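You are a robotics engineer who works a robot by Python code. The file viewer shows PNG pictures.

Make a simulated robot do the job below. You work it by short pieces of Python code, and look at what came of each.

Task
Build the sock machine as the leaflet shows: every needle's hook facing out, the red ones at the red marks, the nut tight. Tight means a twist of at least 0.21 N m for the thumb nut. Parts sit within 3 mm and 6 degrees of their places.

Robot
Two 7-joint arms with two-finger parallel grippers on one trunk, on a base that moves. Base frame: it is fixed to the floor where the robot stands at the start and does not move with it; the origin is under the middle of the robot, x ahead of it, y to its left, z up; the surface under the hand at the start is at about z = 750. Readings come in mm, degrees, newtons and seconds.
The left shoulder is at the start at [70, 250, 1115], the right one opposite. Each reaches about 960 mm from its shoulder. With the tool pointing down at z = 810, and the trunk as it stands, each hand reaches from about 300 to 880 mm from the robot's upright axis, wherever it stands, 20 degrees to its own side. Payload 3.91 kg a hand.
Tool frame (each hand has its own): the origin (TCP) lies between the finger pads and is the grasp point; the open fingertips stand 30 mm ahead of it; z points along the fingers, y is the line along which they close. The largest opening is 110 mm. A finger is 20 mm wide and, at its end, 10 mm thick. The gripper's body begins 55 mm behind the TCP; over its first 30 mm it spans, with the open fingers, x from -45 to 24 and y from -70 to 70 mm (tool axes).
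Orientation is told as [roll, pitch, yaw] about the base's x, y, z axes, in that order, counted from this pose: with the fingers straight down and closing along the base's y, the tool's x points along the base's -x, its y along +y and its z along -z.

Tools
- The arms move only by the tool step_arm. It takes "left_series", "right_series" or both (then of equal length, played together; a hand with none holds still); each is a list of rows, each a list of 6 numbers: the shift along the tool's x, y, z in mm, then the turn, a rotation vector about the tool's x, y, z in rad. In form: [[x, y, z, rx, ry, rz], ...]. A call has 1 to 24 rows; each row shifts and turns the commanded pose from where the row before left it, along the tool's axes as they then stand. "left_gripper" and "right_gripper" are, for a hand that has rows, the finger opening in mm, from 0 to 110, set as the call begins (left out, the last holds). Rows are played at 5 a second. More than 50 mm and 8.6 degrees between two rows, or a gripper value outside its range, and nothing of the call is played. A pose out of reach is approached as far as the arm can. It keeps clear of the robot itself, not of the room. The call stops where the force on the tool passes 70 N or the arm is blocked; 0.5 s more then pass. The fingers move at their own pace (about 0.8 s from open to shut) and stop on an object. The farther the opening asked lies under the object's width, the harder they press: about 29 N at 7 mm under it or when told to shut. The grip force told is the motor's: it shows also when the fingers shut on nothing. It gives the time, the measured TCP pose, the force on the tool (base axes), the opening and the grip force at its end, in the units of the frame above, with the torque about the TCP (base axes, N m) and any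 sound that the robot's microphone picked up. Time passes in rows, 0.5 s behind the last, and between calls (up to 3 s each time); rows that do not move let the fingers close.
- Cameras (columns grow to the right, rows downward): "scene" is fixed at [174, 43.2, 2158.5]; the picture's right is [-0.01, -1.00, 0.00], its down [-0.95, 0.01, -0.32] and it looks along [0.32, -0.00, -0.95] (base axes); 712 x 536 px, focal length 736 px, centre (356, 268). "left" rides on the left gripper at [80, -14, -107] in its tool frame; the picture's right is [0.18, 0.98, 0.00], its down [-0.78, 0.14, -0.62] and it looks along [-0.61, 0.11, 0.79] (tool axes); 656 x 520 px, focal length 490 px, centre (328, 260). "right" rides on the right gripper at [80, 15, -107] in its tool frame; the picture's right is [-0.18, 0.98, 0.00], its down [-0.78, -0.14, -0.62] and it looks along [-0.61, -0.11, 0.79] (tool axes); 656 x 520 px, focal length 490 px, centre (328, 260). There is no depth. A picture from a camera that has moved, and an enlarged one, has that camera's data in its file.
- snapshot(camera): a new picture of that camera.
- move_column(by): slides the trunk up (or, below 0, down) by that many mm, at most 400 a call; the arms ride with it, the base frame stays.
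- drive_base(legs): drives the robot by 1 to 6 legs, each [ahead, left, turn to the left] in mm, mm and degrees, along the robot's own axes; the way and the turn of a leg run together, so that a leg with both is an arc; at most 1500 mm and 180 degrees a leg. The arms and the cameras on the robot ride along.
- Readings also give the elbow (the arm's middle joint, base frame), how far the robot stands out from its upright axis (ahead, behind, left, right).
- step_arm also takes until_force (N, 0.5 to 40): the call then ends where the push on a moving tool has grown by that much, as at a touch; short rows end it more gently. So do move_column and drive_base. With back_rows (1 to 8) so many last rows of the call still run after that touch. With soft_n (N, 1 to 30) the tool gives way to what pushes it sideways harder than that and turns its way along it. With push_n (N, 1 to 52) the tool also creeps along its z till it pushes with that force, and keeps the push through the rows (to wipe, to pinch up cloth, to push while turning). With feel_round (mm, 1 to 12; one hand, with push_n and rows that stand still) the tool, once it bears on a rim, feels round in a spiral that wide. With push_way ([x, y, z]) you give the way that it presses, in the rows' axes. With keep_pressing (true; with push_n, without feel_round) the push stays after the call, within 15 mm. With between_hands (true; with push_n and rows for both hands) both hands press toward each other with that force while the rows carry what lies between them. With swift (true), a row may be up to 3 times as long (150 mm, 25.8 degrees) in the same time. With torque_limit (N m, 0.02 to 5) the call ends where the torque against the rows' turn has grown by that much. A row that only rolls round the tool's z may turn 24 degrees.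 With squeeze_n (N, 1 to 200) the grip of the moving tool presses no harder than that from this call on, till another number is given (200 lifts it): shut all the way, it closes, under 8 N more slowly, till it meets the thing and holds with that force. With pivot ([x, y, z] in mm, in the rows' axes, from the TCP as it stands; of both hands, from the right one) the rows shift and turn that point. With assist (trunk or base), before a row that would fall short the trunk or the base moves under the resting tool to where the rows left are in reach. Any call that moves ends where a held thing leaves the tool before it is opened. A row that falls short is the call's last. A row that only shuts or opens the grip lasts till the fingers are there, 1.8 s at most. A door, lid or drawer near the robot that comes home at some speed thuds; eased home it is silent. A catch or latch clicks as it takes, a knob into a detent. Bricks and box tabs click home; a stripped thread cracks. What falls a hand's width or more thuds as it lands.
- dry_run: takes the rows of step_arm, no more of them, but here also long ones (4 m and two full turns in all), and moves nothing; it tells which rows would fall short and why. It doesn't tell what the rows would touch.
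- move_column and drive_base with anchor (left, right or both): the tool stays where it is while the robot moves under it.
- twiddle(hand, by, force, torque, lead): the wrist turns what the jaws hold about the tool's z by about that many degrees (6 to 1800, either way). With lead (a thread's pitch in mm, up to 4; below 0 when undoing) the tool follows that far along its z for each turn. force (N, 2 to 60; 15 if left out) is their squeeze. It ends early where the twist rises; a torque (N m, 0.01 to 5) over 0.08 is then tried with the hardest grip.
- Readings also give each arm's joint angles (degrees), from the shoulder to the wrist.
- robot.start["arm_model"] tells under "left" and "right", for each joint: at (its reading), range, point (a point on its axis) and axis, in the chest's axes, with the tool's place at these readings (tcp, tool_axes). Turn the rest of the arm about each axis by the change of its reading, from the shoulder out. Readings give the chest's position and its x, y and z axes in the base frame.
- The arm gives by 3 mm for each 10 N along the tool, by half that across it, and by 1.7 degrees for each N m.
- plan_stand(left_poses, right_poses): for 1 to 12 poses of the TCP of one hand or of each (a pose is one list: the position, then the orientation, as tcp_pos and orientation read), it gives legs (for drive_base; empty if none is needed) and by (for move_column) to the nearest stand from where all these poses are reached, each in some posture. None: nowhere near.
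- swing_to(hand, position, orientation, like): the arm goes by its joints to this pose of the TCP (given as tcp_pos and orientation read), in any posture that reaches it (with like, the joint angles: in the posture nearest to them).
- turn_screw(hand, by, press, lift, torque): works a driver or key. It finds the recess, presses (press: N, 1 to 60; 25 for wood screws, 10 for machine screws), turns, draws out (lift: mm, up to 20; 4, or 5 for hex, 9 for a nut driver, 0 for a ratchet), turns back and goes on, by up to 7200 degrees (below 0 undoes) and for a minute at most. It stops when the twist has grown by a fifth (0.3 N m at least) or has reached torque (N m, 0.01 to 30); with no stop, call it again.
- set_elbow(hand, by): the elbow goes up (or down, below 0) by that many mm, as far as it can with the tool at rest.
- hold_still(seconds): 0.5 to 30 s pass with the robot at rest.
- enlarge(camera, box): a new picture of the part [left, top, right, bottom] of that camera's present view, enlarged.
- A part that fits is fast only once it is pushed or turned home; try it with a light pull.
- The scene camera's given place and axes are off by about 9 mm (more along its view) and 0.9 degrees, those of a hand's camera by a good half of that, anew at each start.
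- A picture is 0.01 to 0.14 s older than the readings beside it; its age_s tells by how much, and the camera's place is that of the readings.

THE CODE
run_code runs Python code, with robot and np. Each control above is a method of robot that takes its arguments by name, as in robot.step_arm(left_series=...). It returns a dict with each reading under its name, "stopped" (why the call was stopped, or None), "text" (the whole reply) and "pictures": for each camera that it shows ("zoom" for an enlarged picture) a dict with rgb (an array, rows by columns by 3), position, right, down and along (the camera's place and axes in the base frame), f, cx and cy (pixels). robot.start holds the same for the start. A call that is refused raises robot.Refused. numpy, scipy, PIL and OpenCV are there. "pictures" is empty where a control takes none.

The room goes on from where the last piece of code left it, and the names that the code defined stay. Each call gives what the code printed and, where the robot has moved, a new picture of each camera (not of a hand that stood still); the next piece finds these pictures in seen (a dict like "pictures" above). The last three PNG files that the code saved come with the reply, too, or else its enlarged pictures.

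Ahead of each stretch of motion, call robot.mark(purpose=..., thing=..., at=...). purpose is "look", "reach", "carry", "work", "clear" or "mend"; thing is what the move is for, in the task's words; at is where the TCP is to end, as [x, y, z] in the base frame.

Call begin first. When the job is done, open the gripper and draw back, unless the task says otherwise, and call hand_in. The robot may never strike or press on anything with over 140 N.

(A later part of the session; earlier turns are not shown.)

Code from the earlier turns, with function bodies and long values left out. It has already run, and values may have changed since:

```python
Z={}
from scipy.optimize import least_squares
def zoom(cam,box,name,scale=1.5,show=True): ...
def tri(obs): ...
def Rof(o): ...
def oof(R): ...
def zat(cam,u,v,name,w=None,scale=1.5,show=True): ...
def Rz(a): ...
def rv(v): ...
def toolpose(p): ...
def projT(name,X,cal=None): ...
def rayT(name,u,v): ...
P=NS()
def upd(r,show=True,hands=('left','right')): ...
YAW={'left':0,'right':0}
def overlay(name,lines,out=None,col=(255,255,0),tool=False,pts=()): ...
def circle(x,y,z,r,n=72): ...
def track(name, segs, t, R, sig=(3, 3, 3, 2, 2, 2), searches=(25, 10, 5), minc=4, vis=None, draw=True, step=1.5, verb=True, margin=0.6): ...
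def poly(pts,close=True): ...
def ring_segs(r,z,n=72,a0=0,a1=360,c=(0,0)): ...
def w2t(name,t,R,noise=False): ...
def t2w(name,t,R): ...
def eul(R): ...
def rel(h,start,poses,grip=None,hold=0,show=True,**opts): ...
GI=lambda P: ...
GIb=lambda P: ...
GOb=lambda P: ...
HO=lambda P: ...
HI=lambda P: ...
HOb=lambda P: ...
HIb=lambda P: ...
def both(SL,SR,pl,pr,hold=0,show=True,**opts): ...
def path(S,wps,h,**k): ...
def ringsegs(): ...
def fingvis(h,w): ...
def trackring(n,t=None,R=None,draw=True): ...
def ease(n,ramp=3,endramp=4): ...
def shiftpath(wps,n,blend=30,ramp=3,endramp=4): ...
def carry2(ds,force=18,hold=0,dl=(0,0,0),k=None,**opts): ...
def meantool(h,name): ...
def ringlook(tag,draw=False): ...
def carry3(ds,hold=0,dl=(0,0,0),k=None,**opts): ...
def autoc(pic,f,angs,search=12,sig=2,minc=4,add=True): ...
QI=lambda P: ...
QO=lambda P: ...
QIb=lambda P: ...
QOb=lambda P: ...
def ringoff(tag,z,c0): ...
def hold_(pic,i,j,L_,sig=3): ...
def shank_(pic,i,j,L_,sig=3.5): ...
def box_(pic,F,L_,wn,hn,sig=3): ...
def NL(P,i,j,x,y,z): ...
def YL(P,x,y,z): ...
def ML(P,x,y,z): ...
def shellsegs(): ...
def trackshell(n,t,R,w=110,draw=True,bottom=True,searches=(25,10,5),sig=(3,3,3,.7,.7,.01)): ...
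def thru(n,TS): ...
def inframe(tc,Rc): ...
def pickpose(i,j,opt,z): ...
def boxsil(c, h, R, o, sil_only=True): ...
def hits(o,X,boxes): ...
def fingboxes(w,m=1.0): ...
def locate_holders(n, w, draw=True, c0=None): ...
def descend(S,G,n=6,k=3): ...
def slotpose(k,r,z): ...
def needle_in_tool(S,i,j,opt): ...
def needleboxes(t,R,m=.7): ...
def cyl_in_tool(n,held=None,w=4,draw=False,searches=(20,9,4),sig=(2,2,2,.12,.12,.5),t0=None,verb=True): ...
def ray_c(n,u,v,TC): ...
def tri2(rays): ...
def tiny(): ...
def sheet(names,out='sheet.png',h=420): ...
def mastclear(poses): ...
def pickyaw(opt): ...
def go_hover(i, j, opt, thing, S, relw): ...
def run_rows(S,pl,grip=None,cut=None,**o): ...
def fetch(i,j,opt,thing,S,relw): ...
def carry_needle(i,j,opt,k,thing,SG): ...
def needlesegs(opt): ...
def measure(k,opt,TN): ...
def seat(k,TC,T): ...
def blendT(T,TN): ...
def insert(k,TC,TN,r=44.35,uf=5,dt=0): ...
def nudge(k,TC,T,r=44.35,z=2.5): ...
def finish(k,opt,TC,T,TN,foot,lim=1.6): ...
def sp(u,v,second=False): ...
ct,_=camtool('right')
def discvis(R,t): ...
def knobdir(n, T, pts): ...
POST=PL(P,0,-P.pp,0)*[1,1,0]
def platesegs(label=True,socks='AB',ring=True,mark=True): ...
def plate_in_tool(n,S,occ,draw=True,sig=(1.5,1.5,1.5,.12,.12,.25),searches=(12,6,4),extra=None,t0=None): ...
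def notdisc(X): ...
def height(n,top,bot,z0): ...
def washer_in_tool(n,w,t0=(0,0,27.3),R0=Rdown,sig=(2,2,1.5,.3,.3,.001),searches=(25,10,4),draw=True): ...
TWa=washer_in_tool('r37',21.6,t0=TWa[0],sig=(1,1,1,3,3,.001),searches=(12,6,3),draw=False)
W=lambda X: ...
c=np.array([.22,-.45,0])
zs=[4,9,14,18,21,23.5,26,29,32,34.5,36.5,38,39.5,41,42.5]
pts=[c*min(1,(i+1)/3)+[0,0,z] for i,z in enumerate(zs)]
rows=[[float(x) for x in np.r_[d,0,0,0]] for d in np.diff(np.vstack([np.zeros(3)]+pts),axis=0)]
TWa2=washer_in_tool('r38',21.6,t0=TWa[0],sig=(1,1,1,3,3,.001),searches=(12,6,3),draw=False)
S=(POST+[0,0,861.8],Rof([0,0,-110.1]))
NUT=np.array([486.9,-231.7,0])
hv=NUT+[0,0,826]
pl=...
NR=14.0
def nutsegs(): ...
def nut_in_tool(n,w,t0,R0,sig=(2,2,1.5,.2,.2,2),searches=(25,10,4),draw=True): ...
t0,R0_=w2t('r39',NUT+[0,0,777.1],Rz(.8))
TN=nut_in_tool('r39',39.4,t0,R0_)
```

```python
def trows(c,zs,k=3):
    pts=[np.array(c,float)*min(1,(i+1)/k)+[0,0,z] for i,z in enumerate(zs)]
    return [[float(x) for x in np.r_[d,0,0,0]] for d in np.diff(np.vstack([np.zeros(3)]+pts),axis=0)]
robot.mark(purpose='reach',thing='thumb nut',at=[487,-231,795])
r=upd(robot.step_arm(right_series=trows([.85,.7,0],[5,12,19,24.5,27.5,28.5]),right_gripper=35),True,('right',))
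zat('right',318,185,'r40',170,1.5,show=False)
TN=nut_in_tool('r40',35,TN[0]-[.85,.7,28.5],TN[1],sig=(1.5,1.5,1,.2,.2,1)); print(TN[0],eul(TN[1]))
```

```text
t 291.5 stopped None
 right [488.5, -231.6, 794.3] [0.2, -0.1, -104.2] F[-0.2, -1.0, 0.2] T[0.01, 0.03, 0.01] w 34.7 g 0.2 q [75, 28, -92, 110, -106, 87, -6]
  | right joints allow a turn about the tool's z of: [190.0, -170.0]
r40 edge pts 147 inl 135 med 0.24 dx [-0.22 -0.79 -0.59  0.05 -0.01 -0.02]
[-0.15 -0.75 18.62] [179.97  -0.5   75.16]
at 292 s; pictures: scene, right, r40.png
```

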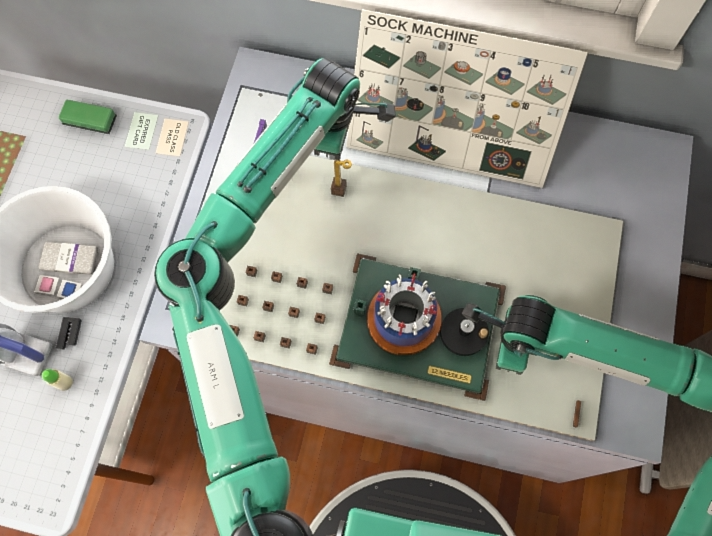

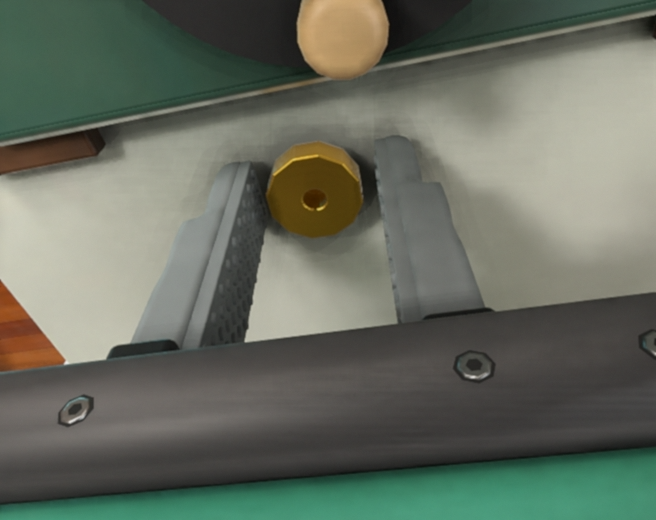

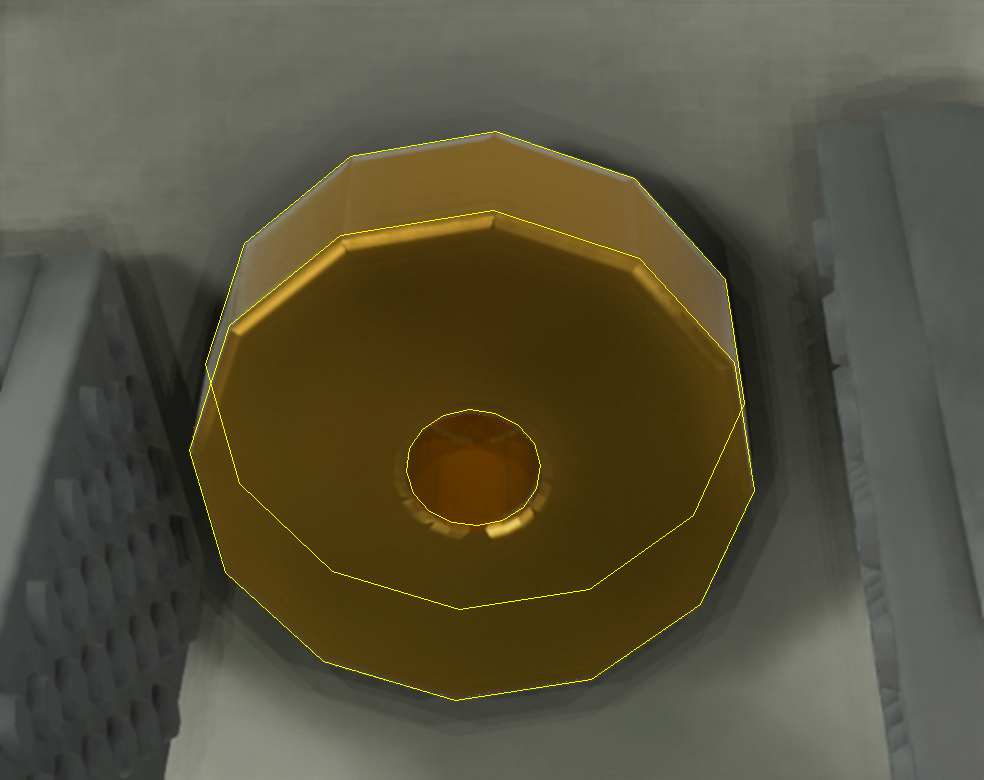

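```python
S=(np.array([487.6,-231.4,795.2]),Rof([0,0,-104.2]))
hv=POST+[0,0,903]
pl=[S,S]+[(S[0]+[0,0,z],S[1]) for z in(3,11)]
pl+=path(pl[-1],[(S[0]+[1,2,78],-82),((S[0]+hv)/2*[1,1,0]+[3,7,912],-50),(hv+[0,0,7],-17),(hv,-14)],'right',v=22,a=8.2,blend=[28,24,8],ramp=1,endramp=4)
print(len(pl))
for a in pl: print(a[0].round(),oof(a[1]).round())
robot.mark(purpose='carry',thing='thumb nut',at=[524,-152,877])
r=rel('right',S,pl,grip=0); YAW['right']=-14
zat('right',316,160,'r41',200,1.6)
```

```text
18
[ 488. -231.  795.] [   0.    0. -104.]
[ 488. -231.  795.] [   0.    0. -104.]
[ 488. -231.  798.] [   0.    0. -104.]
[ 488. -231.  806.] [   0.    0. -104.]
[ 488. -231.  823.] [  0.   0. -99.]
[ 488. -230.  844.] [  0.   0. -92.]
[ 489. -227.  863.] [  0.   0. -84.]
[ 493. -220.  878.] [  0.   0. -77.]
[ 497. -211.  889.] [  0.   0. -69.]
[ 502. -200.  898.] [  0.   0. -61.]
[ 506. -190.  905.] [  0.   0. -53.]
[ 510. -181.  909.] [  0.   0. -46.]
[ 514. -173.  911.] [  0.   0. -38.]
[ 518. -165.  911.] [  0.   0. -30.]
[ 521. -158.  910.] [  0.   0. -23.]
[ 523. -153.  909.] [  0.   0. -18.]
[ 524. -152.  906.] [  0.   0. -15.]
[ 524. -152.  903.] [  0.   0. -14.]
t 295.8 stopped None
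 right [523.9, -150.2, 903.1] [0.0, 0.0, -13.9] F[0.5, 0.4, 0.0] T[-0.01, 0.02, 0.02] w 25.6 g 29.0 q [86, 16, -88, 102, -94, 92, -93]
  | right joints allow a turn about the tool's z of: [270.0, -70.0]
at 296 s; pictures: scene, right, r41.png
```

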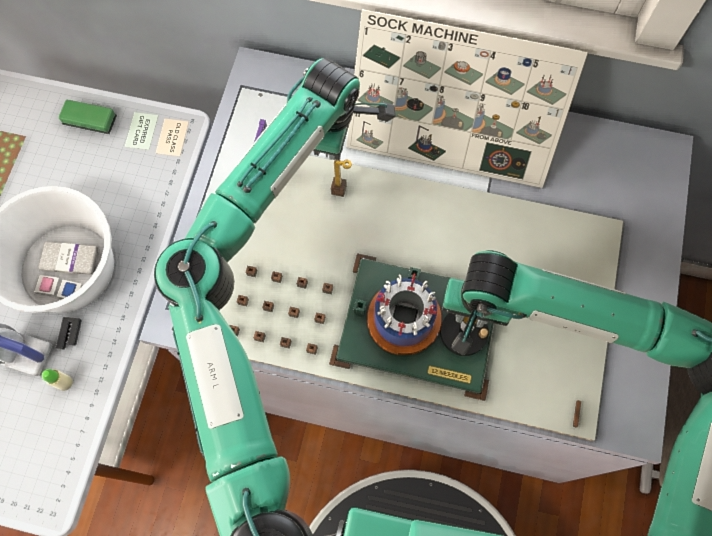

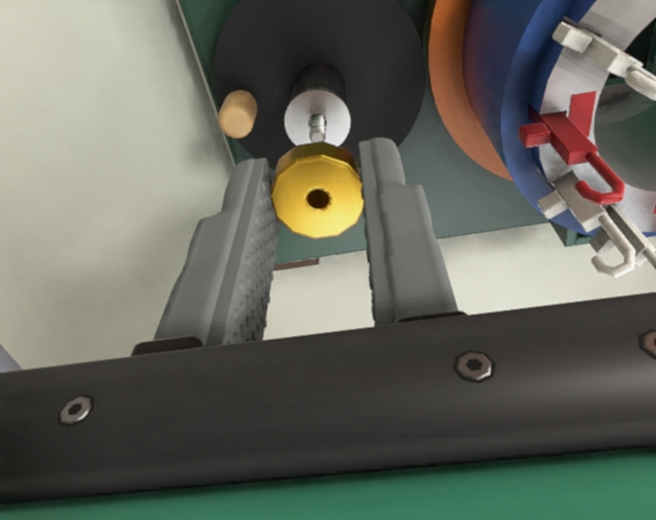

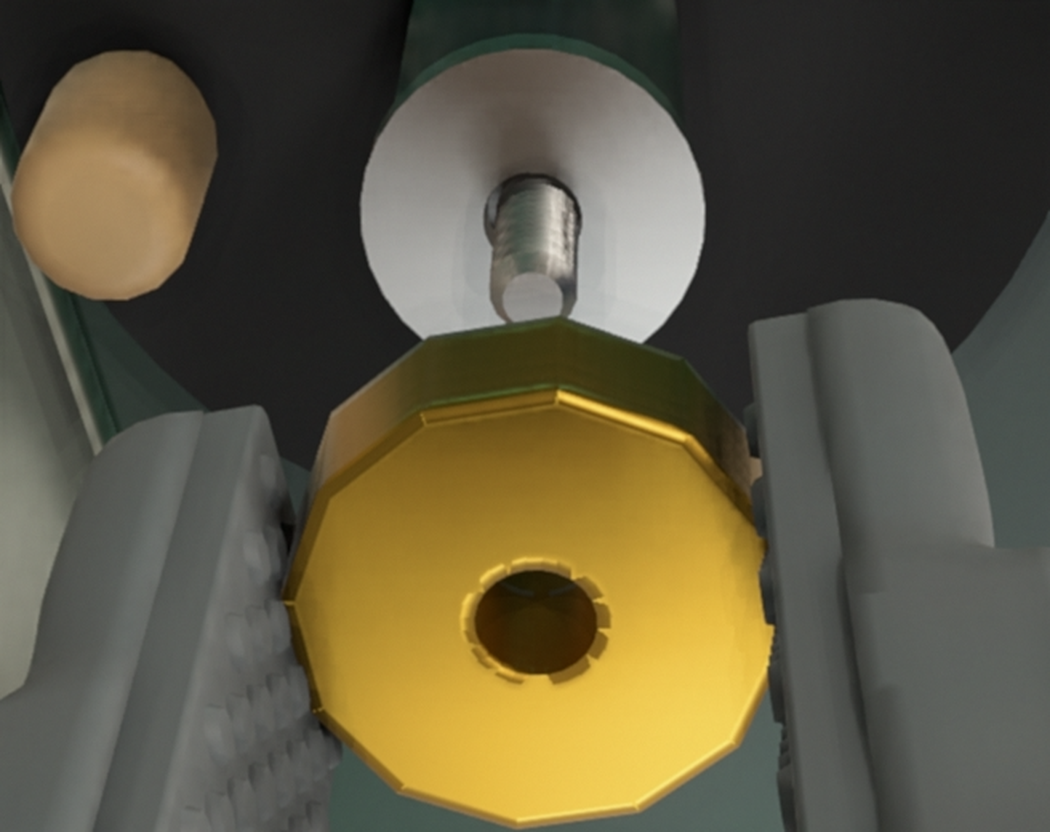

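```python
TN=nut_in_tool('r41',25.6,TN[0]*[1,0,1],TN[1],sig=(1,1,.7,1,1,1),searches=(12,6,3),draw=False); print('nut',TN[0],eul(TN[1]),'bottom',TN[0]+TN[1]@[0,0,-14])
t0,R0_=w2t('r41',POST+[0,0,834.3],np.eye(3))
nb=[(np.array([0,0,23.]),(14.5,14.5,5.5),np.eye(3))]
TWs=track('r41',ring_segs(12.0,0,40),t0,R0_,sig=(2,2,.7,.1,.1,.001),searches=(20,8,4),minc=3,vis=lambda Xo,X:not hits(ct,X,nb),step=.7,margin=.05,draw=False); print('washer top',TWs[0],'reading',t0)
zat('right',317,128,'r41s',60,1.3,show=False)
W=lambda X:np.asarray(X)@TWs[1].T+TWs[0]
overlay('r41s',[W(circle(0,0,0,3.5)),W(circle(0,0,11.4,1.95)),W(circle(0,0,9.9,3.0))],tool=True)
```

```text
r41 edge pts 95 inl 87 med 0.41 dx [-0.72  0.02  0.75 -1.37  2.69  0.12]
nut [-0.86  0.02 19.36] [-177.79    1.51   75.29] bottom [-0.25  0.24 33.35]
r41 edge pts 75 inl 75 med 0.15 dx [ 0.46 -0.98 -0.72  0.01  0.01 -0.  ]
washer top [ 1.43 -0.8  69.6 ] reading [ 0.97  0.18 70.32]
at 296 s; pictures: r41s.png
```

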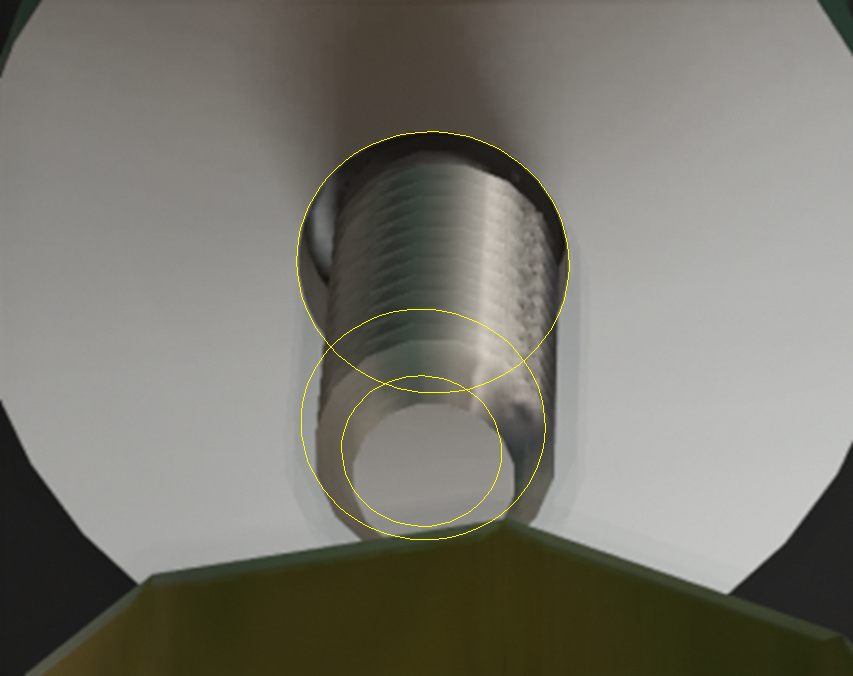

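```python
def onzT(n,u,v,z):
    o,d=rayT(n,u,v); return o+d*(z-o[2])/d[2]
for z in(58.0,58.5,59): print('tip',onzT('r41s',434,479,z))
zat('right',318,190,'r41n',130,1.6)
V40=[(494,224),(635,268),(727,367),(347,249),(239,333),(456,700),(592,679),(700,604),(324,661),(226,572)]
print(np.round([onzT('r40',u,v,18.7) for u,v in V40],2))
```

```text
tip [ 0.78 -0.66 58.  ]
tip [ 0.56 -0.71 58.5 ]
tip [ 0.34 -0.77 59.  ]
[[ 12.92   2.82  18.7 ]
 [  9.54   8.88  18.7 ]
 [  3.58  12.38  18.7 ]
 [ 12.89  -4.17  18.7 ]
 [  9.51 -10.21  18.7 ]
 [-13.42  -4.36  18.7 ]
 [-13.35   2.87  18.7 ]
 [ -9.7    9.09  18.7 ]
 [ -9.77 -10.59  18.7 ]
 [ -3.54 -14.21  18.7 ]]
at 296 s; pictures: r41n.png
```

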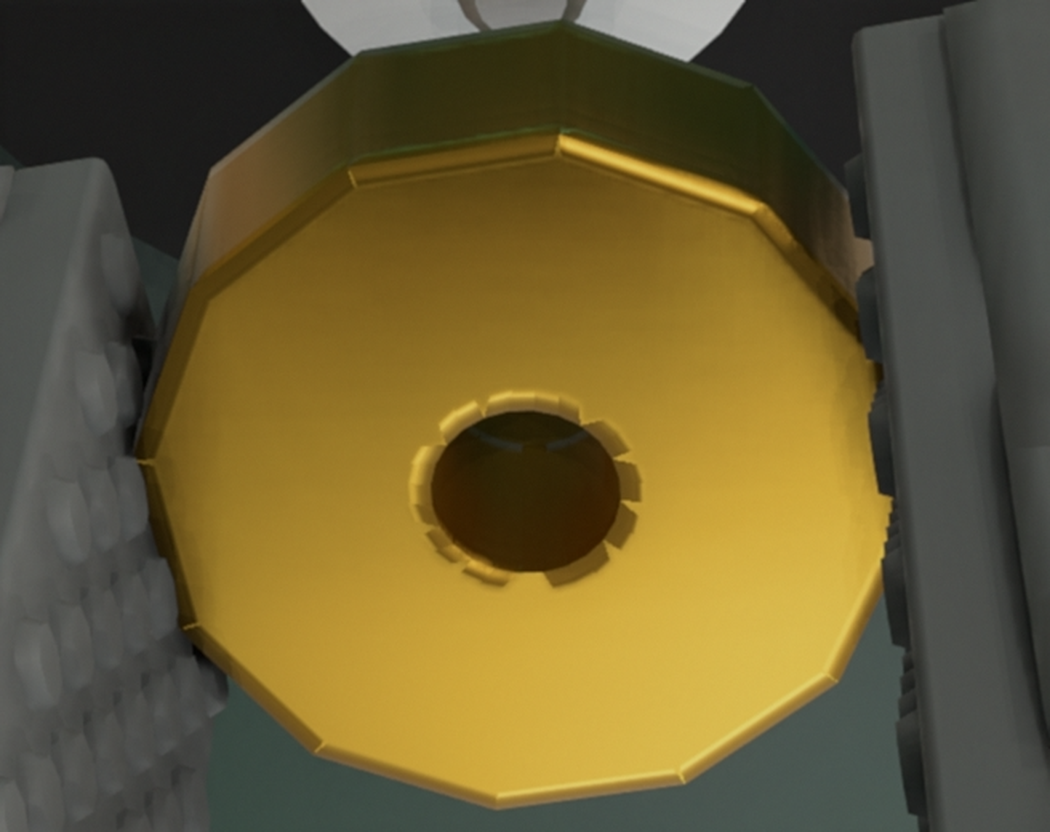

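```python
top_in=[(559,154),(755,219),(356,185),(209,300),(157,462),(199,624),(326,742),(497,794),(679,769),(826,673)]
ks=[0,1,-1,-2,-3,-4,-5,-6,-7,-8]
bot=[(565,20),(752,84),(358,53),(210,168)]; kb=[0,1,-1,-2]
def f(x):
    R=rv([x[3],x[4],0])@Rz(x[5]); t=x[:3]
    A=np.array([Rz(15+30*k)@[x[6],0,0] for k in ks])@R.T+t
    Bq=np.array([Rz(15+30*k)@[x[7],0,x[8]] for k in kb])@R.T+t
    return np.r_[(projT('r41n',A)-top_in).ravel()/1.5,(projT('r41n',Bq)-bot).ravel()/2,(x[2]-18.7)/.4,(x[7]-x[6]-.45)/.1,(x[8]-8.9)/.3]
s=least_squares(f,[0,0,18.7,0,0,0,13.5,14,9]); print(s.x,np.abs(s.fun).max()); R=rv([s.x[3],s.x[4],0]); print('bottom',s.x[:3]+R@[0,0,14]); tiny()
```

```text
[-0.28  0.25 18.69  0.41  0.59  0.77 13.21 13.84  8.87] 2.861624690728244
bottom [-0.14  0.15 32.69]
at 296 s; pictures: x.png
```

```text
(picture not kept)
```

```python
robot.mark(purpose='carry',thing='thumb nut',at=[524,-152,876])
r=upd(robot.step_arm(right_series=trows([.65,-.8,0],[4,9,14,18.5,22,24.5,26.3,28,29.7,31.4,33.1,34.8,36.5,38.2,40]),until_force=4),True,('right',))
zat('right',316,170,'r42',200,1.6)
```

```text
t 299.1 stopped stopped in row 14 (right hand): the force on the tool changed by as much as was asked; the commanded pose now lies on the row's line, as far along as the tool got
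 right [522.2, -151.4, 869.5] [0.0, 0.0, -14.0] F[-0.7, 1.5, 0.0] T[0.0, 0.03, 0.01] w 25.1 g 28.5 q [83, 16, -90, 102, -97, 90, -93]
  | right joints allow a turn about the tool's z of: [270.0, -80.0]
  | stopped in row 14 (right hand): the force on the tool changed by as much as was asked; the commanded pose now lies on the row's line, as far along as the tool got
at 299 s; pictures: scene, right, r42.png
```

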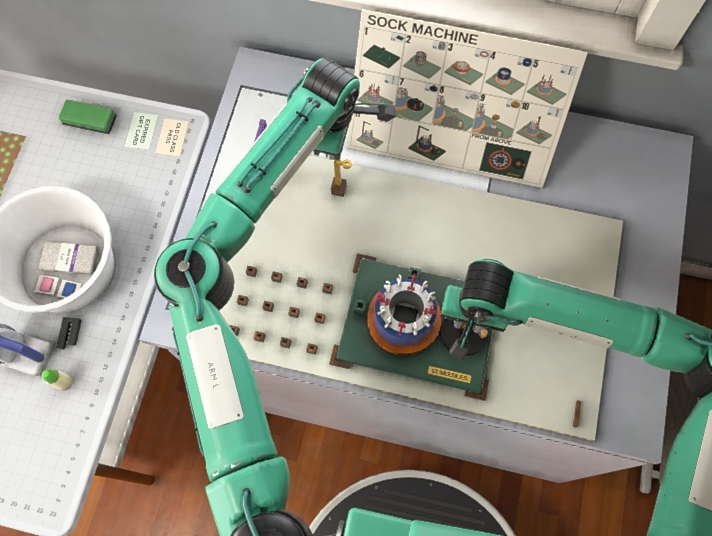

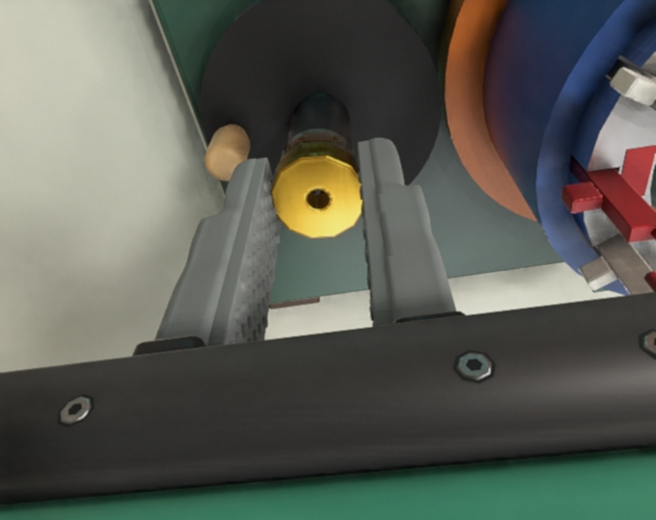

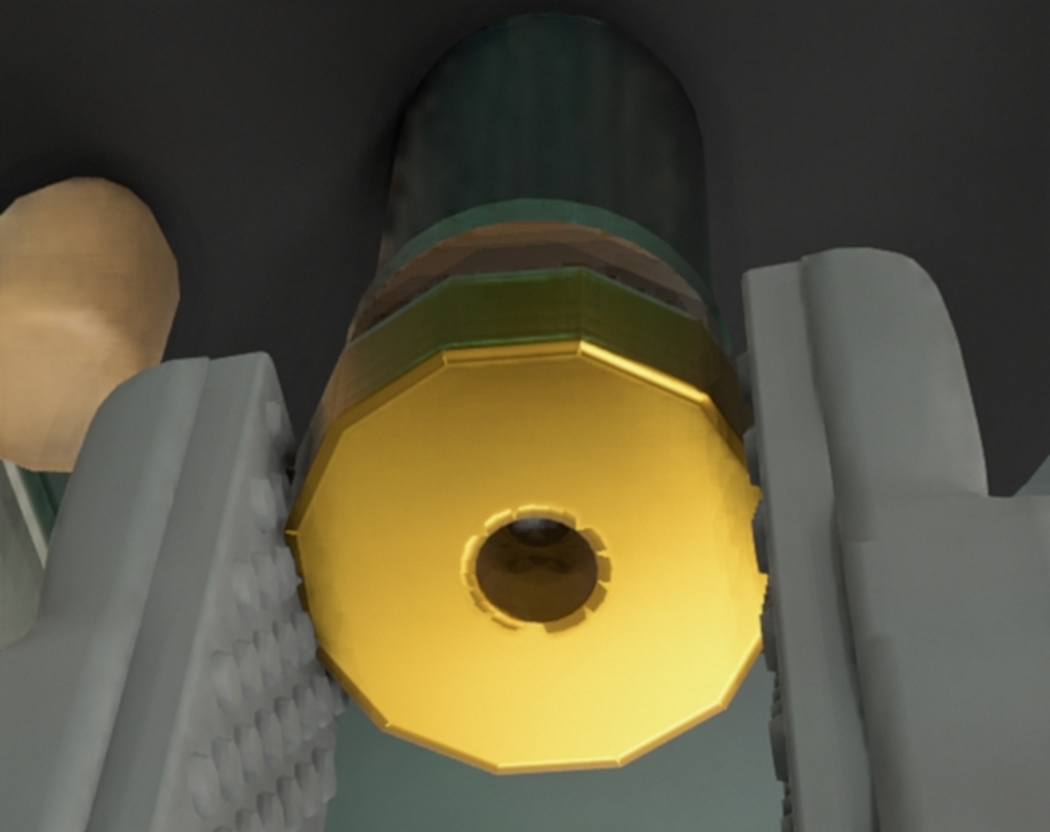

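```python
def nutfit(n,pts,ks,r=13.21,z0=18.7):
    def f(x):
        R=rv([x[3],x[4],0])@Rz(x[5]); A=np.array([Rz(15+30*k)@[r,0,0] for k in ks])@R.T+x[:3]
        return np.r_[(projT(n,A)-pts).ravel()/1.2,(x[2]-z0)/1.5,x[3]/1.5,x[4]/1.5]
    s=least_squares(f,[0,0,z0,0,0,0]); return s.x,np.abs(s.fun).max()
print(nutfit('r42',[(580,355),(702,405),(447,364),(341,433),(299,533),(323,645),(390,722),(499,764),(619,759),(722,703)],[0,1,-1,-2,-3,-4,-5,-6,-7,-8]))
for z in(35,36,37): print(z,np.hypot(*onzT('r42',545,221,z)[:2]),onzT('r42',545,221,z))
zat('right',328,170,'r42w',640,1.8,show=False)
t0,R0_=w2t('r42w',[POST[0],POST[1],P.pz],np.eye(3))
T_=track('r42w',ring_segs(45.11,14.88,48),t0,R0_,sig=(2,2,1,.1,.1,.01),searches=(20,8,4),minc=2,vis=lambda Xo,X:discvis(R0_,t0)(Xo,X) and not hits(ct,X,fingboxes(25)+nb),step=1.5,margin=.1,draw=False)
print('wheel foot in tool',T_[0],'washer top',T_[0][2]-53.7); tiny()
```

```text
(array([-0.46,  0.32, 18.81, -0.41,  0.19,  5.31]), np.float64(5.140995248160986))
35 12.696491427871665 [12.38  2.83 35.  ]
36 12.254389706387881 [11.95  2.73 36.  ]
37 11.812288870074921 [11.52  2.63 37.  ]
r42w edge pts 25 inl 19 med 0.51 dx [ 2.15  0.88 -2.56 -0.   -0.    0.  ]
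wheel foot in tool [-0.77  0.62 86.77] washer top 33.07005621026387
at 299 s; pictures: x.png
```

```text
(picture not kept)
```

```python
robot.mark(purpose='work',thing='thumb nut',at=[524,-152,866])
r=upd(robot.twiddle(hand='right',by=1800,force=15,torque=0.3,lead=1.0),2)
zat('right',316,170,'r43',220,1.6)
```

```text
time: 366.0
left_tcp_pos: [834.1, 89.9, 948.0]
left_orientation: [0.2, 0.0, 76.3]
left_wrist_force: [-0.1, -0.5, -0.4]
left_mean force: [0.01, -0.24, -0.07]
left_wrist_torque: [-0.01, 0.01, -0.01]
left_gripper_width: 8.4
left_grasp_force: 0.0
left_joint angles: [91.0, 33.7, -86.6, 57.2, 88.5, -93.6, 111.8]
left_elbow: [516.4, 286.3, 1120.6]
right_tcp_pos: [524.9, -151.6, 867.2]
right_orientation: [0.3, 0.1, 95.4]
right_wrist_force: [0.1, 0.0, -0.2]
right_mean force: [-0.25, -0.33, -0.09]
right_wrist_torque: [0.02, -0.01, 0.0]
right_gripper_width: 40.6
right_grasp_force: 0.1
right_joint angles: [72.2, 14.7, -77.2, 100.9, -105.5, 101.1, 155.4]
right_elbow: [380.9, -488.5, 996.0]
trunk travel left (down, up): [-546.0, 394.0]
robot x, y, heading: [17.7, -71.4, -12.2]
stands out: [822.0, 290.0, 527.0, 398.0]
chest position: [22.1, -70.4, 1111.1]
chest axes: [[0.9779, -0.209, -0.0047], [0.209, 0.9779, -0.001], [0.0048, 0.0, 1.0]]
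fingers rolled: 1330.0
strokes: 8
at 366 s; pictures: scene, right, r43.png
```

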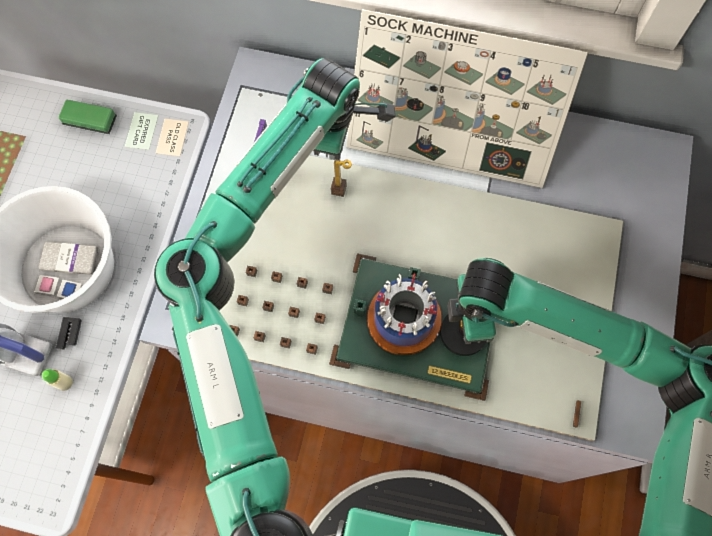

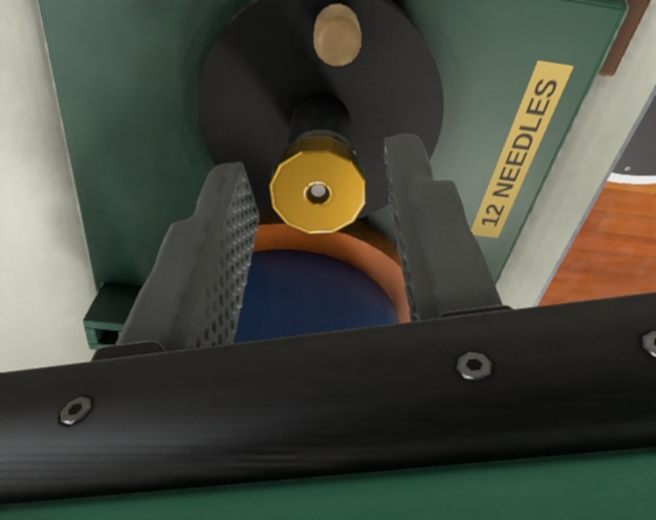

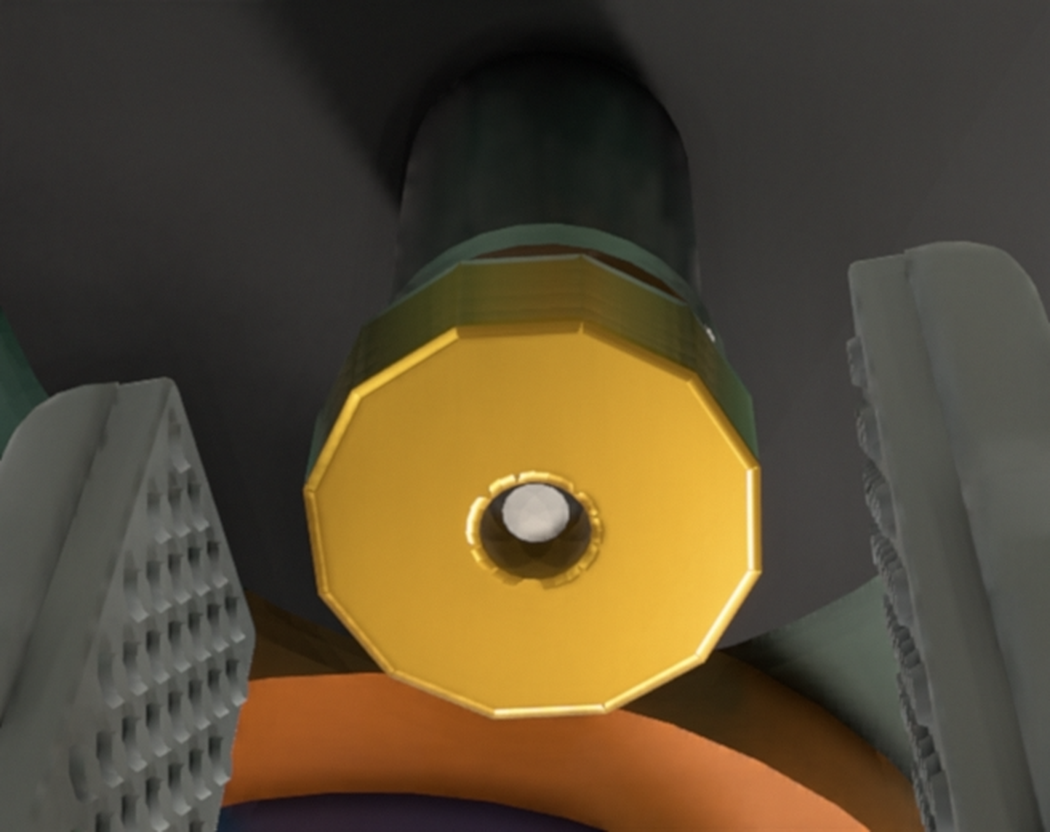

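```python
print({k:v for k,v in r.items() if k not in('pictures','text') and not k.startswith(('left','right_j','chest'))})
zat('right',318,180,'r43n',130,1.6)
```

```text
{'stopped': None, 'time': 366.0, 'right_tcp_pos': [524.9, -151.6, 867.2], 'right_orientation': [0.3, 0.1, 95.4], 'right_wrist_force': [0.1, 0.0, -0.2], 'right_mean force': [-0.25, -0.33, -0.09], 'right_wrist_torque': [0.02, -0.01, 0.0], 'right_gripper_width': 40.6, 'right_grasp_force': 0.1, 'right_elbow': [380.9, -488.5, 996.0], 'trunk travel left (down, up)': [-546.0, 394.0], 'robot x, y, heading': [17.7, -71.4, -12.2], 'stands out': [822.0, 290.0, 527.0, 398.0], 'fingers rolled': 1330.0, 'strokes': 8}
at 366 s; pictures: r43n.png
```

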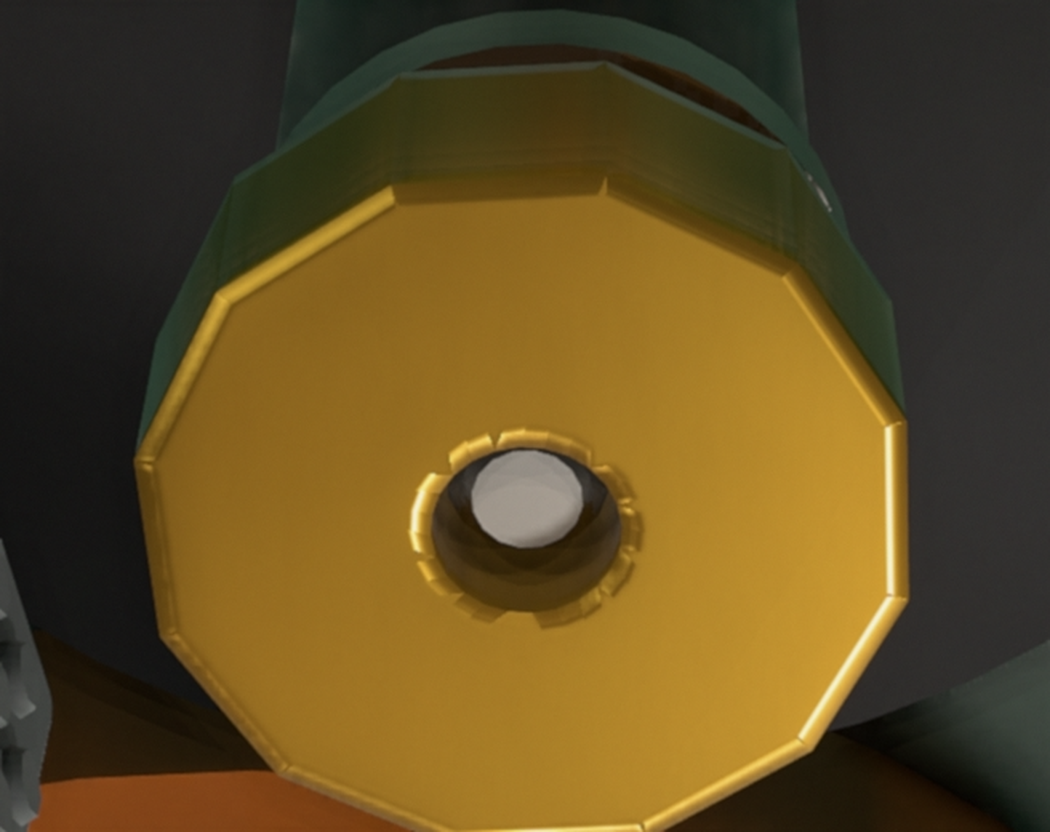

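```python
x,e=nutfit('r43n',[(601,193),(782,278),(397,204),(230,305),(156,463),(177,632),(289,763),(642,821),(799,738),(886,595),(884,427)],[0,1,-1,-2,-3,-4,-5,-7,-8,-9,-10],z0=19.5); print(x,e)
o,d=rayT('r43n',527,498); t=np.dot((x[:3]-o)[:2],d[:2])/np.dot(d[:2],d[:2]); print('tip below top',(o+t*d)[2]-x[2])
robot.mark(purpose='work',thing='thumb nut',at=[524,-152,866])
r=upd(robot.twiddle(hand='right',by=720,force=15,torque=0.3,lead=1.0),True,('right',))
print({k:v for k,v in r.items() if k not in('pictures','text') and not k.startswith(('left','right_j','chest'))})
zat('right',318,180,'r44n',150,1.5)
```

```text
[ 0.85  0.35 19.74  0.34 -0.03  7.08] 1.8294374548857681
tip below top 2.2478439715642153
t 422.2 stopped the twist at the wrist rose to the torque asked for
 right [523.5, -152.0, 869.6] [0.1, -0.5, -118.7] F[-0.2, 0.0, 0.8] T[0.01, 0.01, 0.03] w 40.1 g 0.1 q [80, 16, -86, 101, -99, 93, 12]
  | left_mean force: [0.04, -0.1, -0.35]
  | right_mean force: [-0.25, -0.01, 0.2]
  | fingers rolled: 574.0
  | strokes: 6
  | stopped: the twist at the wrist rose to the torque asked for
{'stopped': 'the twist at the wrist rose to the torque asked for', 'time': 422.2, 'right_tcp_pos': [523.5, -152.0, 869.6], 'right_orientation': [0.1, -0.5, -118.7], 'right_wrist_force': [-0.2, 0.0, 0.8], 'right_mean force': [-0.25, -0.01, 0.2], 'right_wrist_torque': [0.01, 0.01, 0.03], 'right_gripper_width': 40.1, 'right_grasp_force': 0.1, 'right_elbow': [392.0, -496.7, 1048.7], 'trunk travel left (down, up)': [-546.0, 394.0], 'robot x, y, heading': [17.7, -71.4, -12.2], 'stands out': [822.0, 290.0, 527.0, 399.0], 'fingers rolled': 574.0, 'strokes': 6}
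at 422 s; pictures: scene, right, r44n.png
```

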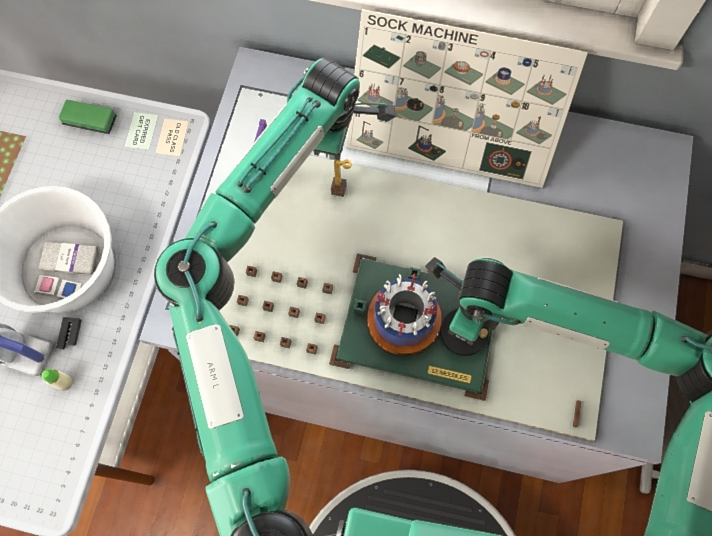

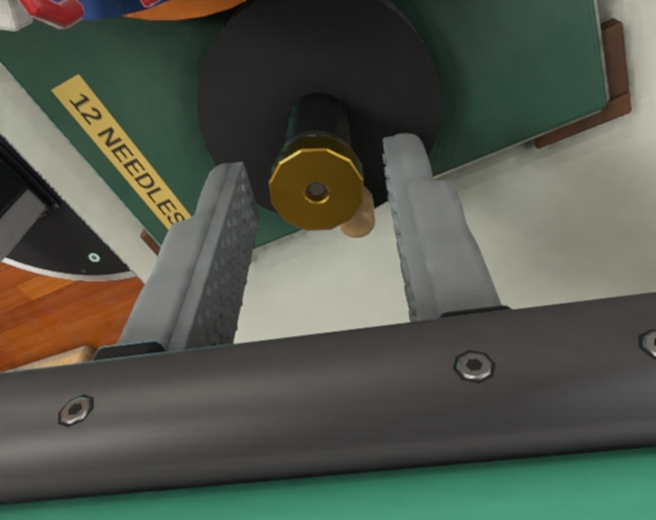

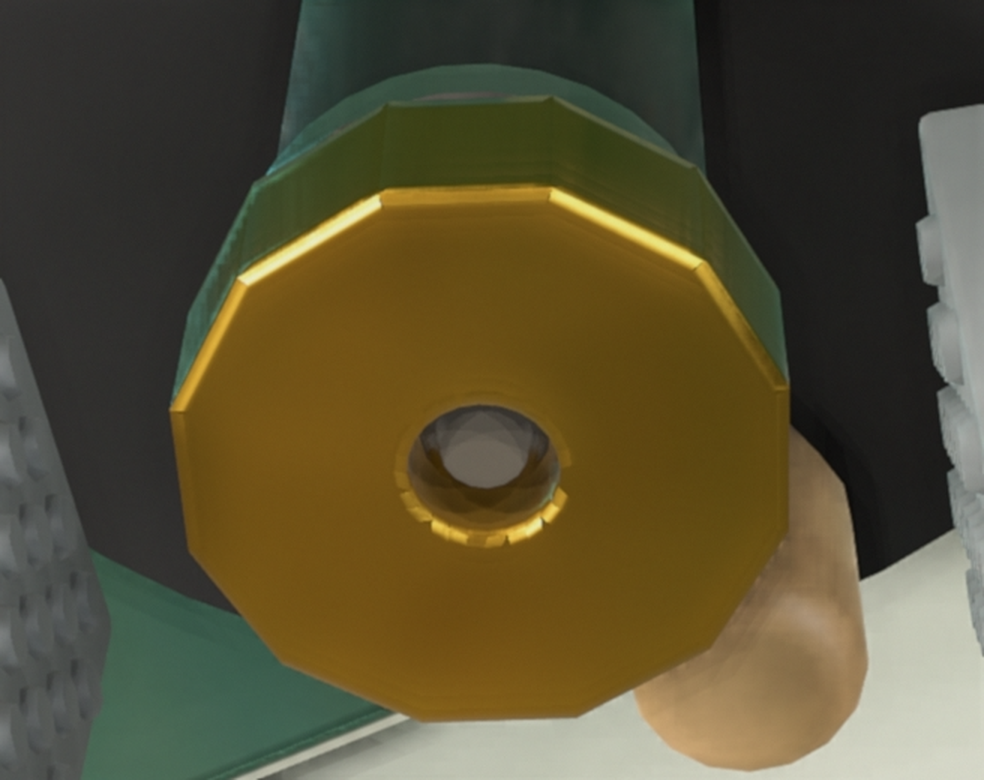

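```python
x,e=nutfit('r44n',[(549,201),(694,269),(384,205),(247,286),(187,410),(776,389)],[0,1,-1,-2,-3,2],z0=21); print(x,e)
zat('right',328,170,'r44w',640,1.8,show=False)
t0,R0_=w2t('r44w',[POST[0],POST[1],P.pz],np.eye(3))
TP=plate_in_tool('r44w',platesegs(socks='',mark=False),fingboxes(40),draw=False,searches=(20,8,4),sig=(.8,.8,.8,.12,.12,.2))
print('post foot in tool',TP[0]+TP[1]@[0,-P.pp,0])
o,d=rayT('r44n',484,450); t=np.dot((x[:3]-o)[:2],d[:2])/np.dot(d[:2],d[:2]); print('tip below top',(o+t*d)[2]-x[2])
o,d=rayT('r44n',474,93)
for z in(33,34,35,36): q=o+d*(z-o[2])/d[2]; print(z,np.hypot(*(q-x[:3])[:2]))
# knob
o,d=rayT('r44n',752,668); o=TP[1].T@(o-TP[0]); d=TP[1].T@d; q=o+d*(36.3-o[2])/d[2]-[0,-P.pp,0]; print('knob',q,np.degrees(np.arctan2(q[1],q[0])))
zoom('scene',[395,260,515,350],'s44',1.5)
```

```text
[ 0.99  0.02 20.9  -0.57  1.46  7.7 ] 2.038436188286947
r44w edge pts 125 inl 125 med 0.12 dx [ 0.96  1.34 -0.82  0.07 -0.16  0.35]
post foot in tool [ 0.69  0.93 87.6 ]
tip below top 1.5203369267527442
33 12.027458512583554
34 11.5838722312183
35 11.140560656756245
36 10.697557941181818
knob [ -1.5  -33.46  36.3 ] -92.55986964931006
at 422 s; pictures: s44.png
```

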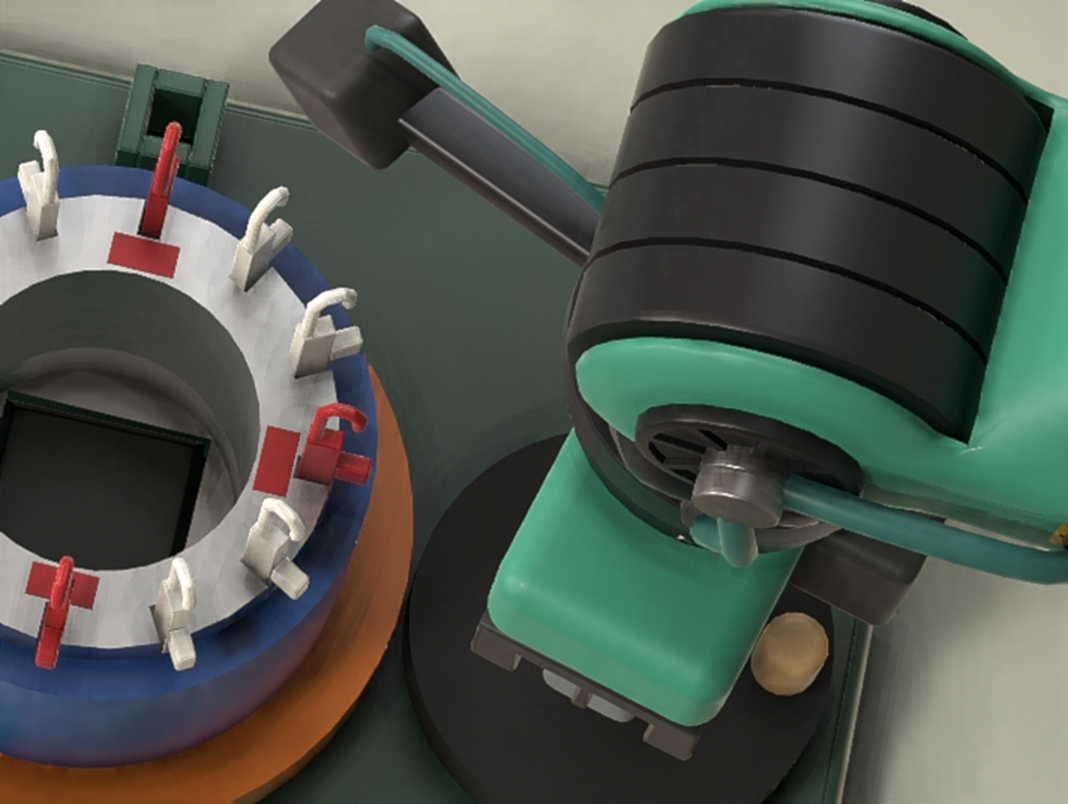

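```python
zat('left',334,95,'l45',220,1.7,show=False)
import inspect
print(YL(P,0,0,0),YL(P,0,0,P.yH),YL(P,0,-P.ye,P.yH),P.yw,P.uw,P.uh)
sq=lambda h,z:np.array([YL(P,a*h,b*h,z) for a,b in[(1,1),(1,-1),(-1,-1),(-1,1),(1,1)]])
overlay('l45',[sq(P.yw,P.yH),sq(P.uw,P.uh),sq(P.yw,P.uh),circle(*YL(P,0,-P.ye,P.yH+P.yz),8.5)])
zoom('scene',[310,145,375,205],'s45',1.3)
```

```text
[832.72  89.66 762.95] [832.12  89.64 890.89] [827.47  69.91 890.86] 4.845584065438157 13.28797641363816 28.987351930136615
at 422 s; pictures: l45.png, s45.png
```

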